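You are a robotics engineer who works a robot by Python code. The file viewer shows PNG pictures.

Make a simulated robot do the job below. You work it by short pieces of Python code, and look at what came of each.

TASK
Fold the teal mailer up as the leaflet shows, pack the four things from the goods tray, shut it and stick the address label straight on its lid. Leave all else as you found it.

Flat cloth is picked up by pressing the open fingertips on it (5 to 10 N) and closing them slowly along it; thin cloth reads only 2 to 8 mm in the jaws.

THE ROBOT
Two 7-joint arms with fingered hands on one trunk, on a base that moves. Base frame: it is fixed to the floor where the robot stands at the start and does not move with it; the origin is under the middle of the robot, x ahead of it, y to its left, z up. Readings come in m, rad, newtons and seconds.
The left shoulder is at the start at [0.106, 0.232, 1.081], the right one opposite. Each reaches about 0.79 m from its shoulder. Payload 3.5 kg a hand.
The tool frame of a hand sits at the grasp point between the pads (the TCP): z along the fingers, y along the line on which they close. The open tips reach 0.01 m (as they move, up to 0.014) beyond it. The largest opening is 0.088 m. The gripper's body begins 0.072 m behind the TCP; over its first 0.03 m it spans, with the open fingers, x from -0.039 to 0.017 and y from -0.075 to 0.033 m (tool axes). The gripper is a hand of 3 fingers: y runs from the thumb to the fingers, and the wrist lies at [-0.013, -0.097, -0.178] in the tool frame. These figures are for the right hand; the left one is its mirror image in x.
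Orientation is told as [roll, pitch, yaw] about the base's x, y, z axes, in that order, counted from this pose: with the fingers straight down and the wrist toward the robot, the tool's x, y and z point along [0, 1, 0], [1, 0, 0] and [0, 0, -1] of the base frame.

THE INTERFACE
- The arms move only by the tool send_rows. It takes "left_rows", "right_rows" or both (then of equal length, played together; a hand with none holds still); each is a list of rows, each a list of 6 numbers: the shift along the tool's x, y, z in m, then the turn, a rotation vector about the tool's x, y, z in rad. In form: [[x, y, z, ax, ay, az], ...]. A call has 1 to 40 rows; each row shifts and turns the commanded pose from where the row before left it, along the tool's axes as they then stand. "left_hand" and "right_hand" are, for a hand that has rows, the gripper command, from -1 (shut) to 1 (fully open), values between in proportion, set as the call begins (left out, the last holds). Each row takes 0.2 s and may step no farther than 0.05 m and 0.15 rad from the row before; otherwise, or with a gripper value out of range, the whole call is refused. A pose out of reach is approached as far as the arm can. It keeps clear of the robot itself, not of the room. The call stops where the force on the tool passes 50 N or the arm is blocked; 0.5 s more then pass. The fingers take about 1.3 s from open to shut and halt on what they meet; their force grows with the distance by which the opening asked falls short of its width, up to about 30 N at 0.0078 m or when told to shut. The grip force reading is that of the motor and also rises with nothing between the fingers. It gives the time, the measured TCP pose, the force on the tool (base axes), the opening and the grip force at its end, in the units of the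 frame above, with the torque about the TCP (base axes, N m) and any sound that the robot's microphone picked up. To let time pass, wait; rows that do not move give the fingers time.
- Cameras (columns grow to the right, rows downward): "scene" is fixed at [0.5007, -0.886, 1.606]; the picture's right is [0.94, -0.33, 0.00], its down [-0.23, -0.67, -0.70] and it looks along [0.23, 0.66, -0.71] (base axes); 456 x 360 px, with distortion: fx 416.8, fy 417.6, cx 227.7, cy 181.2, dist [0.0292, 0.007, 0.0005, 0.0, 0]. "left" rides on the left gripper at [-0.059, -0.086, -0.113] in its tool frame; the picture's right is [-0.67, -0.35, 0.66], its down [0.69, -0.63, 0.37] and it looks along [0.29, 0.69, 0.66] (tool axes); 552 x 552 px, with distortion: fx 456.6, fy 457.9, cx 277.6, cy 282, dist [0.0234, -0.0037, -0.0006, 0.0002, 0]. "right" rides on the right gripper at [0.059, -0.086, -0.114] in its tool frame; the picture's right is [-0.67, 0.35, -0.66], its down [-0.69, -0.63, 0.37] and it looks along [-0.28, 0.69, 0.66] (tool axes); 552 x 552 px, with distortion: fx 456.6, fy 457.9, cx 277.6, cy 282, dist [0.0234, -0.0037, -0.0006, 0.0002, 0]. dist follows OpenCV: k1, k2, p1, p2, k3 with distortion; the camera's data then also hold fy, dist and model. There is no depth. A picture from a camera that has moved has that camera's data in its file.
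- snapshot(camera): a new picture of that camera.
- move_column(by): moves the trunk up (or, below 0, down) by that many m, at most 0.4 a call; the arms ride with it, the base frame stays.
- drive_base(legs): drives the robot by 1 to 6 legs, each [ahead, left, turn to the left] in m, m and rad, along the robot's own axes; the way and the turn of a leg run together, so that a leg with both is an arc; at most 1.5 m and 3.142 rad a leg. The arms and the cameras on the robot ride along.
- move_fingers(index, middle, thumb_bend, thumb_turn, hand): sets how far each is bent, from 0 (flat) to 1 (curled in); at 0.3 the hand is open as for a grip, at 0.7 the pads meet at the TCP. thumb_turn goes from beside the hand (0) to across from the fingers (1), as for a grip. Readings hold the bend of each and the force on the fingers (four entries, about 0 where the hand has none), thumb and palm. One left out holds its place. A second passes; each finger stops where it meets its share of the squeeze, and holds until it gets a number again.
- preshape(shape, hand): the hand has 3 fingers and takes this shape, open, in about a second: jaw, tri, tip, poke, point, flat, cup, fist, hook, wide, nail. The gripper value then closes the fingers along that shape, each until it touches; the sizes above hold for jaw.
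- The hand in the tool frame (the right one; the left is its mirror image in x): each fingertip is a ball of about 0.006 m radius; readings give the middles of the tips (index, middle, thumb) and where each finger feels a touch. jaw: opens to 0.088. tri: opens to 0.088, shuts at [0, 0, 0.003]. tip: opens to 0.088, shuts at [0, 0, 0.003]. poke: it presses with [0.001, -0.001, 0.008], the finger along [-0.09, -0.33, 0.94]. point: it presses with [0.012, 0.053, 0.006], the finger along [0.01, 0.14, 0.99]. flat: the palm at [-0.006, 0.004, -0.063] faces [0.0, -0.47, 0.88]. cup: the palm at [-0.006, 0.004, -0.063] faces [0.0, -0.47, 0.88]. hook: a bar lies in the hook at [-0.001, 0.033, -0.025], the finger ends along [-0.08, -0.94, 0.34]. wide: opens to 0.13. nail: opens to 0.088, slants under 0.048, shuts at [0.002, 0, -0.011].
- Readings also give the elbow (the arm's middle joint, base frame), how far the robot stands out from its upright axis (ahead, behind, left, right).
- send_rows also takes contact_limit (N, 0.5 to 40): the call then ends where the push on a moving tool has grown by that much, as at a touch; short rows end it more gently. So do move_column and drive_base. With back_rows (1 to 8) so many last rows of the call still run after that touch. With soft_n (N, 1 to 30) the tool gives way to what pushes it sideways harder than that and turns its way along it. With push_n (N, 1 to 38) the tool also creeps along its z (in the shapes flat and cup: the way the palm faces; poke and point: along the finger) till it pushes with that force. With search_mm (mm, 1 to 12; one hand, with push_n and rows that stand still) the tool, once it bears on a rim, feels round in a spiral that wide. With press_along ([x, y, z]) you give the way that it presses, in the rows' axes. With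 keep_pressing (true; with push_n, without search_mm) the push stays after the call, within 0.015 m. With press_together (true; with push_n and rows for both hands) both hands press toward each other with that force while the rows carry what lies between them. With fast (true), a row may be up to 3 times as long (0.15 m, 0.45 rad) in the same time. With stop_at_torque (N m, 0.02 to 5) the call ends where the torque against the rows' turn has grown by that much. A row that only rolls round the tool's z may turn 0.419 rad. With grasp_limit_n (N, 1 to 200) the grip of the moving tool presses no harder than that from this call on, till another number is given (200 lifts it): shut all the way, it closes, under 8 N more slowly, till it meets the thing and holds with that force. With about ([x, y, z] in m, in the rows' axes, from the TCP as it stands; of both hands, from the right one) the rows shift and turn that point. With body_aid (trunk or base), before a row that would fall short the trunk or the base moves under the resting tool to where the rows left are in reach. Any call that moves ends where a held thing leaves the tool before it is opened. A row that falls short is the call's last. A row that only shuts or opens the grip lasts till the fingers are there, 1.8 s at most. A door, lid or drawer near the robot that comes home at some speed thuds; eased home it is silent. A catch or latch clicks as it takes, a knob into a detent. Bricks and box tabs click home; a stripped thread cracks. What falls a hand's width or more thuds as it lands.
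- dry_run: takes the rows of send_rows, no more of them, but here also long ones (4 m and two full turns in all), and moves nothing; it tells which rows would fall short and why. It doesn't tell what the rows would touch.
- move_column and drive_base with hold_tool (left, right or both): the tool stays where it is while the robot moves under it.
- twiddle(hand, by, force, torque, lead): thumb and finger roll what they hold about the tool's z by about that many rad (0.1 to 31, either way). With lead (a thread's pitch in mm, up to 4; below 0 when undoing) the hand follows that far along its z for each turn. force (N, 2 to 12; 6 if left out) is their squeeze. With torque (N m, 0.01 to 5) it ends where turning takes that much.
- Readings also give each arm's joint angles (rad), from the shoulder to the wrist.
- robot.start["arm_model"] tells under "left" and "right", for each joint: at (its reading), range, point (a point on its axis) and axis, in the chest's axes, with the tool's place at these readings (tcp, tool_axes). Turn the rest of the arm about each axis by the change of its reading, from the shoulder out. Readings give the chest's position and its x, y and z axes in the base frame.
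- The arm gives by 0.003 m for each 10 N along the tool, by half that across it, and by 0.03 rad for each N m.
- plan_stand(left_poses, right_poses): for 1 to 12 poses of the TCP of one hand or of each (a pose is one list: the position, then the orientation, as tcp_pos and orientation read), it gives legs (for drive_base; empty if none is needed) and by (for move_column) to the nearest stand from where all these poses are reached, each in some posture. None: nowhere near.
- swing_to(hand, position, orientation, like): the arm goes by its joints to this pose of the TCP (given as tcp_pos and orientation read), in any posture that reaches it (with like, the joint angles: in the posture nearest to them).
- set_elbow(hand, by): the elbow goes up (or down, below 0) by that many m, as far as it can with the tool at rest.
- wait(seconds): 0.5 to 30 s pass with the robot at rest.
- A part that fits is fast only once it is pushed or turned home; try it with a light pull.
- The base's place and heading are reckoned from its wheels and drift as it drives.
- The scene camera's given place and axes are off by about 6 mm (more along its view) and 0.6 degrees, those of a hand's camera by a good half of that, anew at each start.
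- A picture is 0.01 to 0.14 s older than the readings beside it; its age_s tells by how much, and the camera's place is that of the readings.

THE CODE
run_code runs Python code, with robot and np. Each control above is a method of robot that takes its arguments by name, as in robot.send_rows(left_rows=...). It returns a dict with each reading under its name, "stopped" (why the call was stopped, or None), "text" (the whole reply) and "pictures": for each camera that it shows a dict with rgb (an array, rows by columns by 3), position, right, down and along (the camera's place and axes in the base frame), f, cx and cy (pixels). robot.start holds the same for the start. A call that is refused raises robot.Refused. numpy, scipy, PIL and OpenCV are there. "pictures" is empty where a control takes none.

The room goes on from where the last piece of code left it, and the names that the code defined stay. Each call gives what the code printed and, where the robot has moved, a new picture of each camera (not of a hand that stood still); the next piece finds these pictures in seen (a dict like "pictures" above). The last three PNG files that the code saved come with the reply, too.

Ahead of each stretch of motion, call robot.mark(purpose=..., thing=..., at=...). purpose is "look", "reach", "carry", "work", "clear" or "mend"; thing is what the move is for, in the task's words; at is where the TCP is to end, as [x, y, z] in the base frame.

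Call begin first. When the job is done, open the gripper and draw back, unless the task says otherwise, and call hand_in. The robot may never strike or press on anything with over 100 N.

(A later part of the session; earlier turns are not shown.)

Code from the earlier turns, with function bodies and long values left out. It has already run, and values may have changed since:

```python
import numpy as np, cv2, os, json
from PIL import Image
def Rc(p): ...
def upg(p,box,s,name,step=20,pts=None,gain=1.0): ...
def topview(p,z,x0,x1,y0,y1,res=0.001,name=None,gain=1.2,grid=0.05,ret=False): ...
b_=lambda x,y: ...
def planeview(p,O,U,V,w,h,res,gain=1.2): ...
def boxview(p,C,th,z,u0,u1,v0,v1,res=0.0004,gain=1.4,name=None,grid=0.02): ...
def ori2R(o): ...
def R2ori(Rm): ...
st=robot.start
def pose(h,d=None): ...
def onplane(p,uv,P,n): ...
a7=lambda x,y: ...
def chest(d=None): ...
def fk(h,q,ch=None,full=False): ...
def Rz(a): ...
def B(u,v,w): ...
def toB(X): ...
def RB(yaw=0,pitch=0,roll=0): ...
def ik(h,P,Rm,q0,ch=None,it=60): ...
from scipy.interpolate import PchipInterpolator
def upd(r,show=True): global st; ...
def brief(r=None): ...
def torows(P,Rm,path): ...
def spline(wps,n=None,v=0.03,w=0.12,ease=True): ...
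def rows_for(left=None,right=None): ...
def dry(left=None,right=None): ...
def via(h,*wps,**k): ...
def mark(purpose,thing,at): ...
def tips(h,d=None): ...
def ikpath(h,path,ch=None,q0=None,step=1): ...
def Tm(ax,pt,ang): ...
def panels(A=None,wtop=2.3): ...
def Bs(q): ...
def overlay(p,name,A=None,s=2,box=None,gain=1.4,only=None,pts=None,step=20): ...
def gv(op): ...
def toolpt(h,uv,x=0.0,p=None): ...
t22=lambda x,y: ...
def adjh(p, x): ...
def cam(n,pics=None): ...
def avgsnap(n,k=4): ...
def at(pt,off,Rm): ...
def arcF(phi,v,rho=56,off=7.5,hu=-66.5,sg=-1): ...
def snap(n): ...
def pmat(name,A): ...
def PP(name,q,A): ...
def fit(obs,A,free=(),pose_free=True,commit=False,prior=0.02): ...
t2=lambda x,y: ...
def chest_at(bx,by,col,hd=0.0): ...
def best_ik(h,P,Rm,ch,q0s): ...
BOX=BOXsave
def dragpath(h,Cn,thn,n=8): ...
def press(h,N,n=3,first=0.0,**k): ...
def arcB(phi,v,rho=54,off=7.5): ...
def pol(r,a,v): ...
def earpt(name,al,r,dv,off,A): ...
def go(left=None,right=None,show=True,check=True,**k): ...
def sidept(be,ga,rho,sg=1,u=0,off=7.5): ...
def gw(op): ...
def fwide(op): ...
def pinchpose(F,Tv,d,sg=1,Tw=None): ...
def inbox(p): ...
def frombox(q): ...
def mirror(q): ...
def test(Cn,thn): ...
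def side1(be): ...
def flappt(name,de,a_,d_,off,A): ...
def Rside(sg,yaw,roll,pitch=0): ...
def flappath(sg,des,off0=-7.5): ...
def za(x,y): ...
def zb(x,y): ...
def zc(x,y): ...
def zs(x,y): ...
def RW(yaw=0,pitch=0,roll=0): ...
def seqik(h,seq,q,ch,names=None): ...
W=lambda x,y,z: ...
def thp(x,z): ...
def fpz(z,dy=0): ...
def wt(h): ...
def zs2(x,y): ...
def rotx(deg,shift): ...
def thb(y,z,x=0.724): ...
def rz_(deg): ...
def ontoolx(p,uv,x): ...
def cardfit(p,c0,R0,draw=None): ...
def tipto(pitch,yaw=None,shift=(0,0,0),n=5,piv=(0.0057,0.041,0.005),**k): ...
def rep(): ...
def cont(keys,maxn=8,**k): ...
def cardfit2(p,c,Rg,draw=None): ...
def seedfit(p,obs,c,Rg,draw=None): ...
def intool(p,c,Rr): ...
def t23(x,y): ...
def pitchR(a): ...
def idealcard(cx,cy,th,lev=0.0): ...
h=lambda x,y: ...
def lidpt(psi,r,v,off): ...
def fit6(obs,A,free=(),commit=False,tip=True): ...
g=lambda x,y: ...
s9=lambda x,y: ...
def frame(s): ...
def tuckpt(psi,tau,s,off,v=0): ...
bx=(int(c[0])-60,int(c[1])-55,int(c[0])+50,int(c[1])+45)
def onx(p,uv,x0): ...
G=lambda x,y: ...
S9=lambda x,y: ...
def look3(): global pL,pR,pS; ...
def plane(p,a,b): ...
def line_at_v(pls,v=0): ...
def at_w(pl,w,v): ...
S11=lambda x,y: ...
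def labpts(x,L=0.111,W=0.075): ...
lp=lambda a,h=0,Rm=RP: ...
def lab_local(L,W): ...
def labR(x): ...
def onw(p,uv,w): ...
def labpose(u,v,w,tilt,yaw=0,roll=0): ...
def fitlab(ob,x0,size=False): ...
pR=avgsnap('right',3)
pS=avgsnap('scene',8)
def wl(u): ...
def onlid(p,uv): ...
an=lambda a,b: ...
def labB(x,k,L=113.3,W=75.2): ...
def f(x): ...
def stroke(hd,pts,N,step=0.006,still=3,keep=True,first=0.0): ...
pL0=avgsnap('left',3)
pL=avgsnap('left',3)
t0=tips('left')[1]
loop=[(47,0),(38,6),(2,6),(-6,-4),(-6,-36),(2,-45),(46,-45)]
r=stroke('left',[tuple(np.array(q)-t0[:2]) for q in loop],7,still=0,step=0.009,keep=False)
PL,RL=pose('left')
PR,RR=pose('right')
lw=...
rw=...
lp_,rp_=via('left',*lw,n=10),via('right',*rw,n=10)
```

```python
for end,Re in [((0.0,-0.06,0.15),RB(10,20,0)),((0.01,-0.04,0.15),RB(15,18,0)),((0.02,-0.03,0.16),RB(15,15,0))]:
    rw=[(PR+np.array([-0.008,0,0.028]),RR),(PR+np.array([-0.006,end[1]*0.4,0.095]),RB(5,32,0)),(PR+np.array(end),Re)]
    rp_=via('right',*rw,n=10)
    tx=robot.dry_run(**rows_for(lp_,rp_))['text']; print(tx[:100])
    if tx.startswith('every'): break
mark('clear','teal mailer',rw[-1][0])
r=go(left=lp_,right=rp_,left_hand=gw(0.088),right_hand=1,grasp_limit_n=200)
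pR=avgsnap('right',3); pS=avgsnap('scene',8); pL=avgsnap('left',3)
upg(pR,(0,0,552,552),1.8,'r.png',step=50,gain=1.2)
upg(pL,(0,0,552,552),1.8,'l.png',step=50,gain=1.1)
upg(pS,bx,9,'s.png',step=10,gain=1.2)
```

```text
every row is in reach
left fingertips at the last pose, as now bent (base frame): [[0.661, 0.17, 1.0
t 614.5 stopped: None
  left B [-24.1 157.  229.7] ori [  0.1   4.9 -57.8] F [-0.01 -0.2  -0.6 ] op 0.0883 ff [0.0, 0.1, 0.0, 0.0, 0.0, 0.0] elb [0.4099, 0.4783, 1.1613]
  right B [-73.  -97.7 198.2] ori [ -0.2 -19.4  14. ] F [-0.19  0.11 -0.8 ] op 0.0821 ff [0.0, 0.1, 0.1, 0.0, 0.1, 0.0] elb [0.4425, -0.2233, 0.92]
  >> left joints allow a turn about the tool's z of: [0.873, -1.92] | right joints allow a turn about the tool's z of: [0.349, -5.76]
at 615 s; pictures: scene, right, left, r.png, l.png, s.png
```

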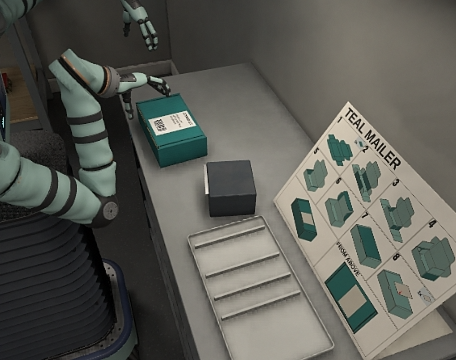

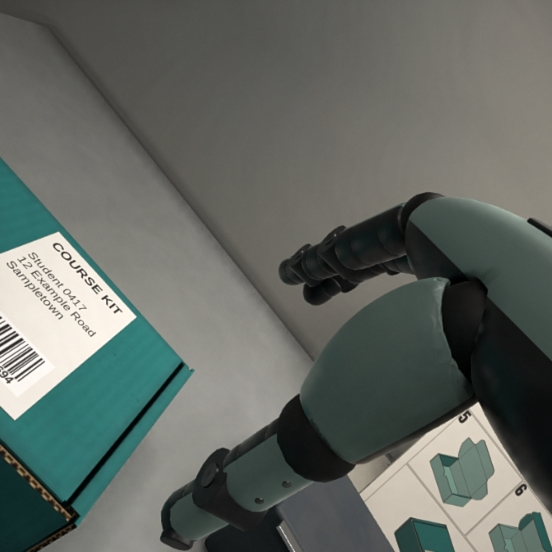

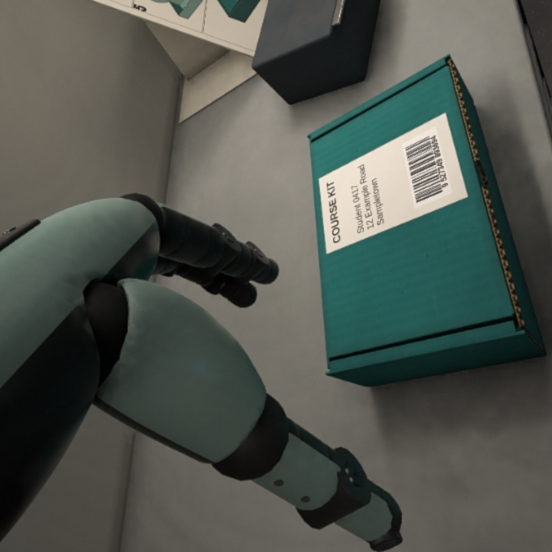

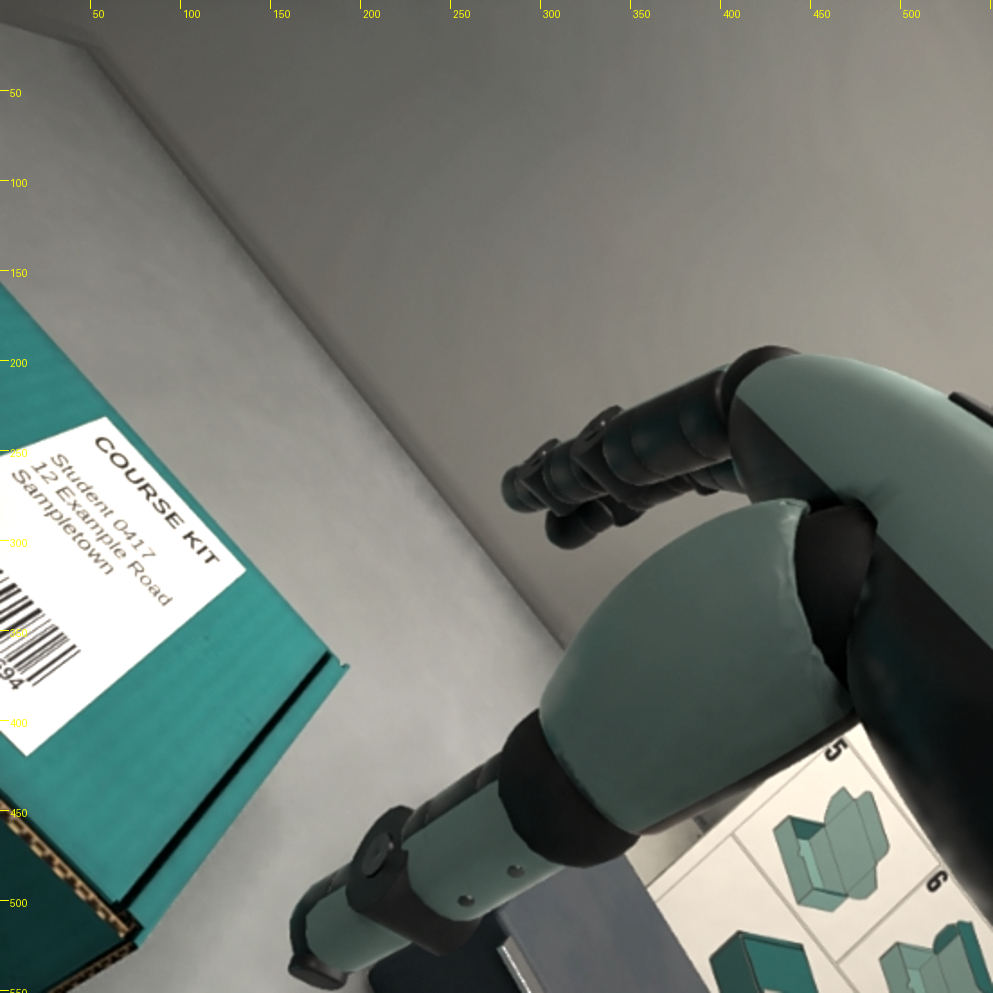

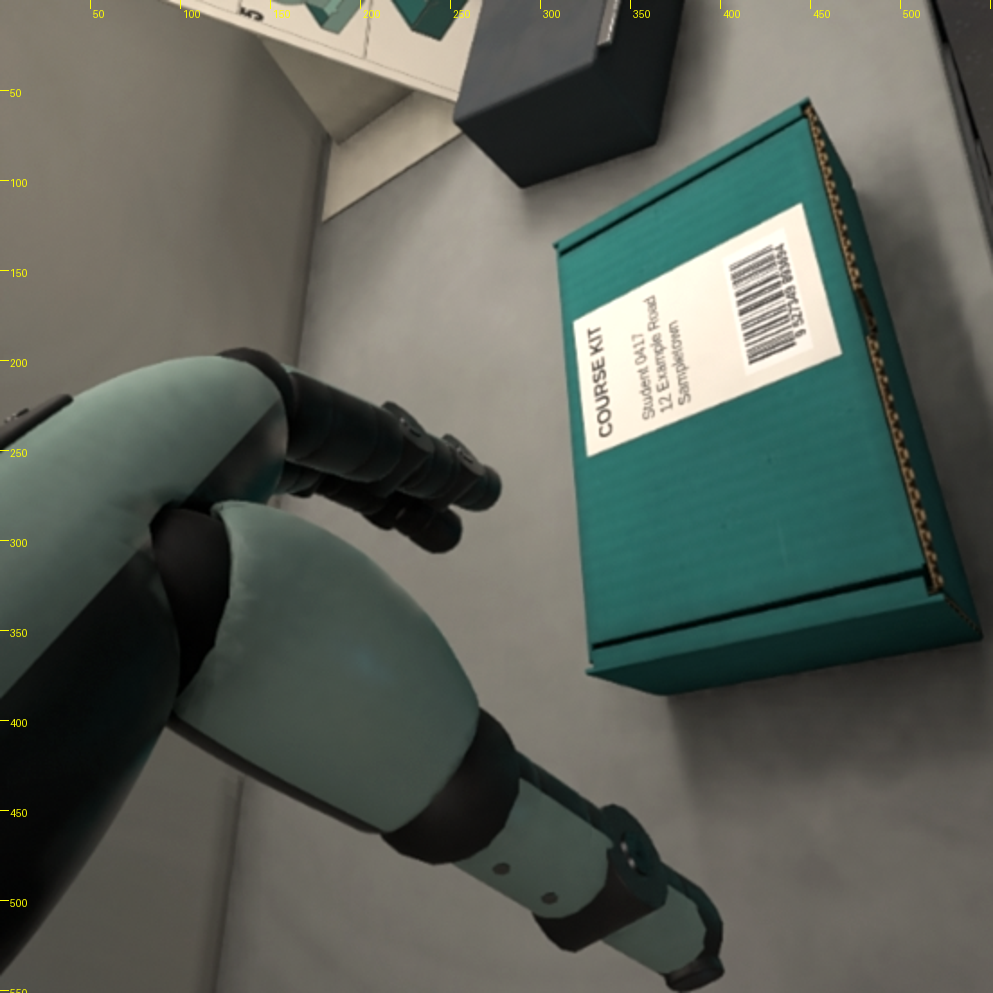

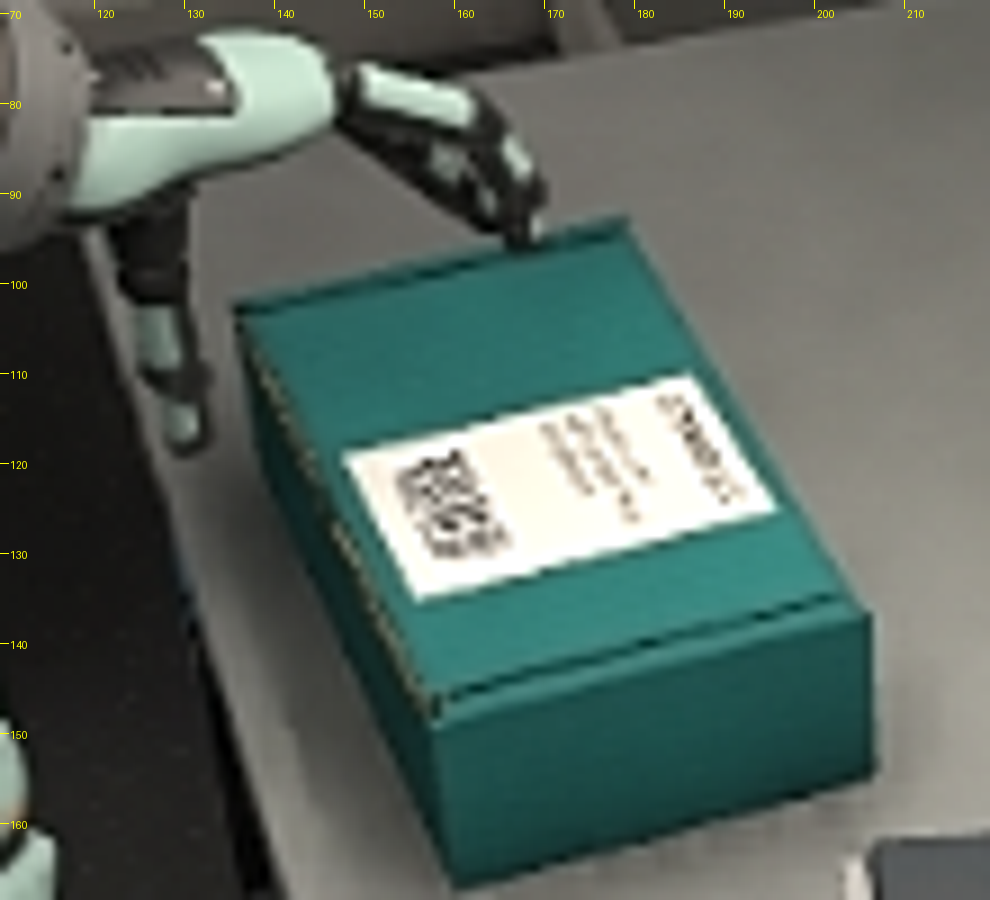

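```python
a=pL
r=upd(robot.wait(seconds=15),False)
pL=avgsnap('left',3); pS=avgsnap('scene',8)
print('change in left picture',np.abs(a['rgb'][40:400,290:552].astype(float)-pL['rgb'][40:400,290:552]).mean())
Hm=cv2.getPerspectiveTransform(np.float32([G(554,244),G(808,97),G(943,595),G(586,672)]),np.float32([[67.5,-112.5],[-67.5,-112.5],[-67.5,112.5],[67.5,112.5]]))
q=cv2.perspectiveTransform(np.float32([[G(573,321),G(802,203),G(843,354),G(588,457)]]),Hm)[0]
print(q.round(1),q.mean(0).round(1),'turn',np.degrees(np.arctan2(*(q[0]+q[3]-q[1]-q[2])[::-1])).round(1),np.degrees(np.arctan2(*(q[2]+q[3]-q[0]-q[1])[::-1])).round(1)-90)
upg(pL,(270,20,552,420),2.5,'l.png',step=0,gain=1.3)
im=Image.fromarray(np.hstack([robot.start['pictures']['scene']['rgb'],pS['rgb']])); im.resize((im.width*2,im.height*2),Image.BICUBIC).save('s.png')
print(st['left_force'],st['right_force'],st['left_opening'],st['right_opening'])
```

```text
change in left picture 8.005739327113373
[[ 59.8 -59.1]
 [-54.9 -60. ]
 [-56.1  15.6]
 [ 57.9  17.1]] [  1.7 -21.6] turn 0.6 1.199997
[-0.2, 0.3, 0.4] [0.5, 0.5, -0.6] 0.0883 0.0821
at 630 s; pictures: scene, l.png, s.png
```

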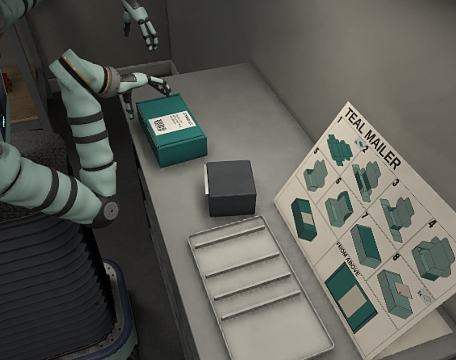

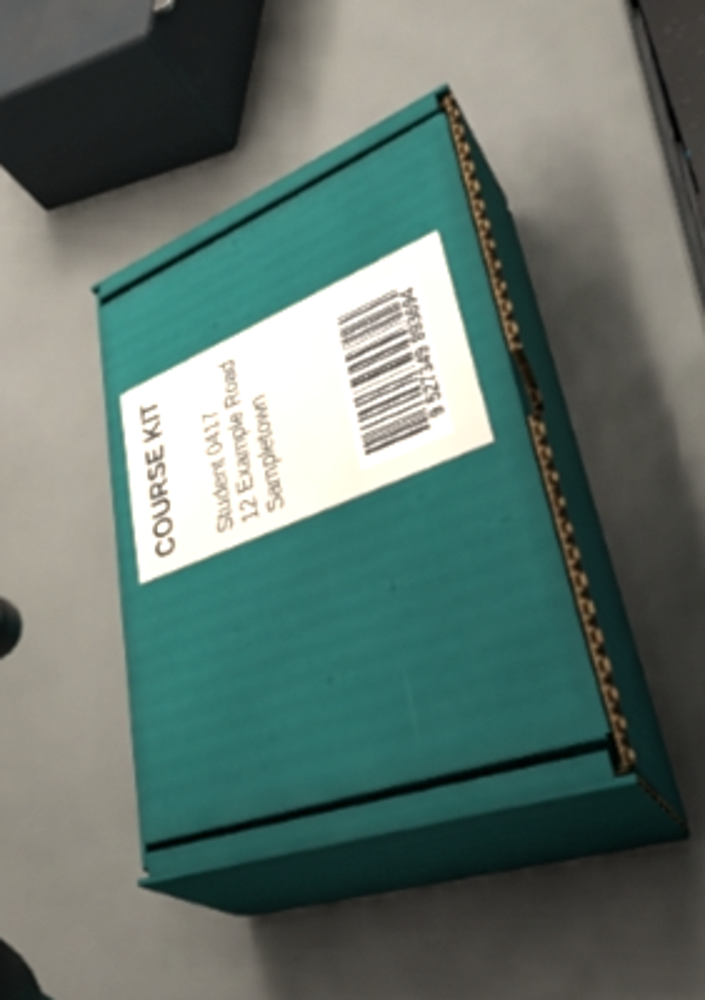

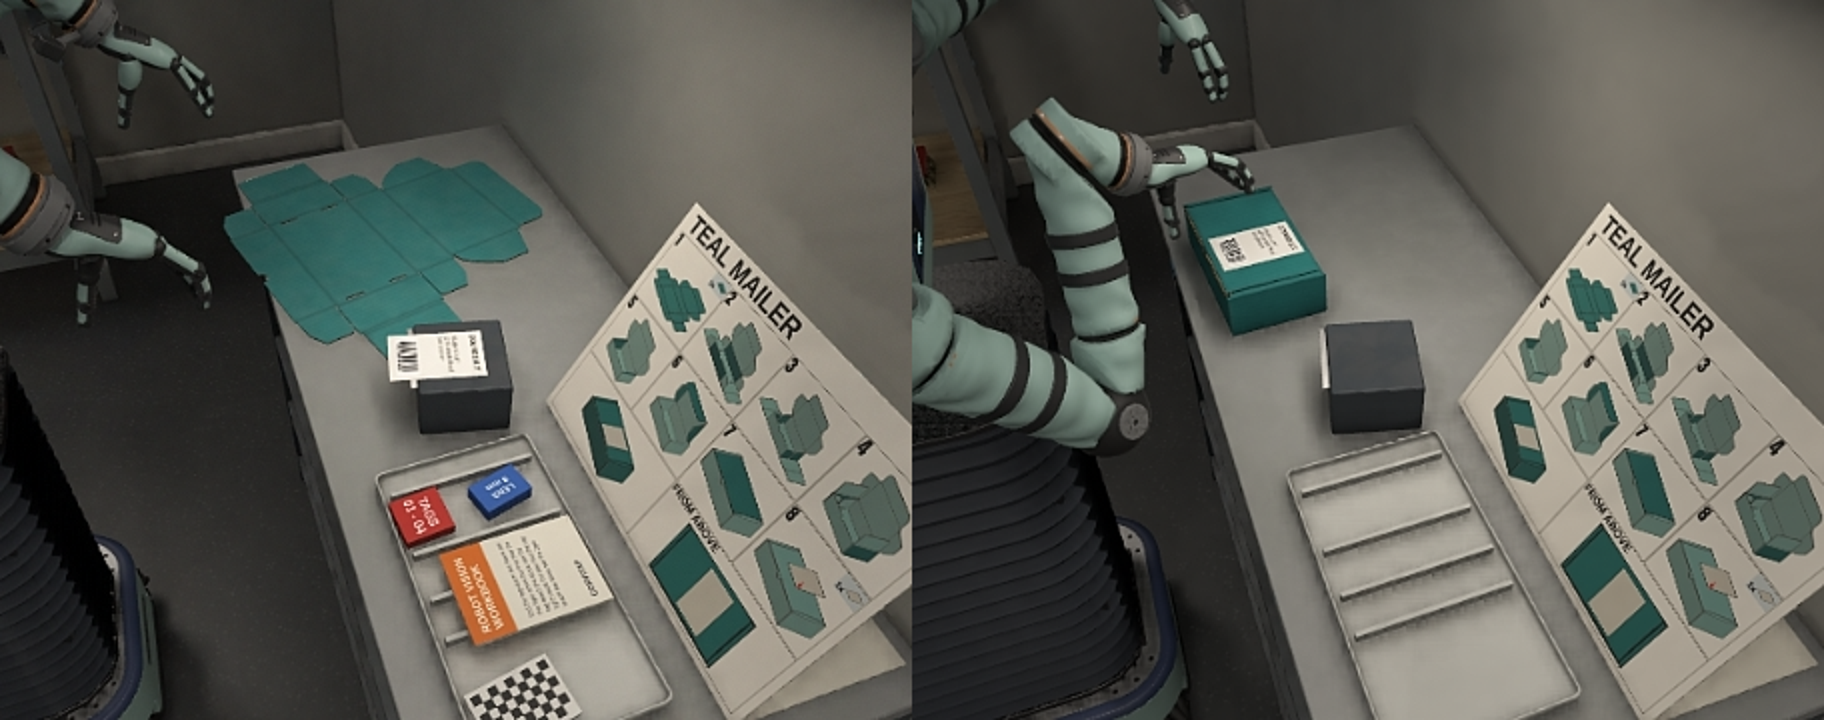

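Request:
hand_in()

```text
Handed in.
```

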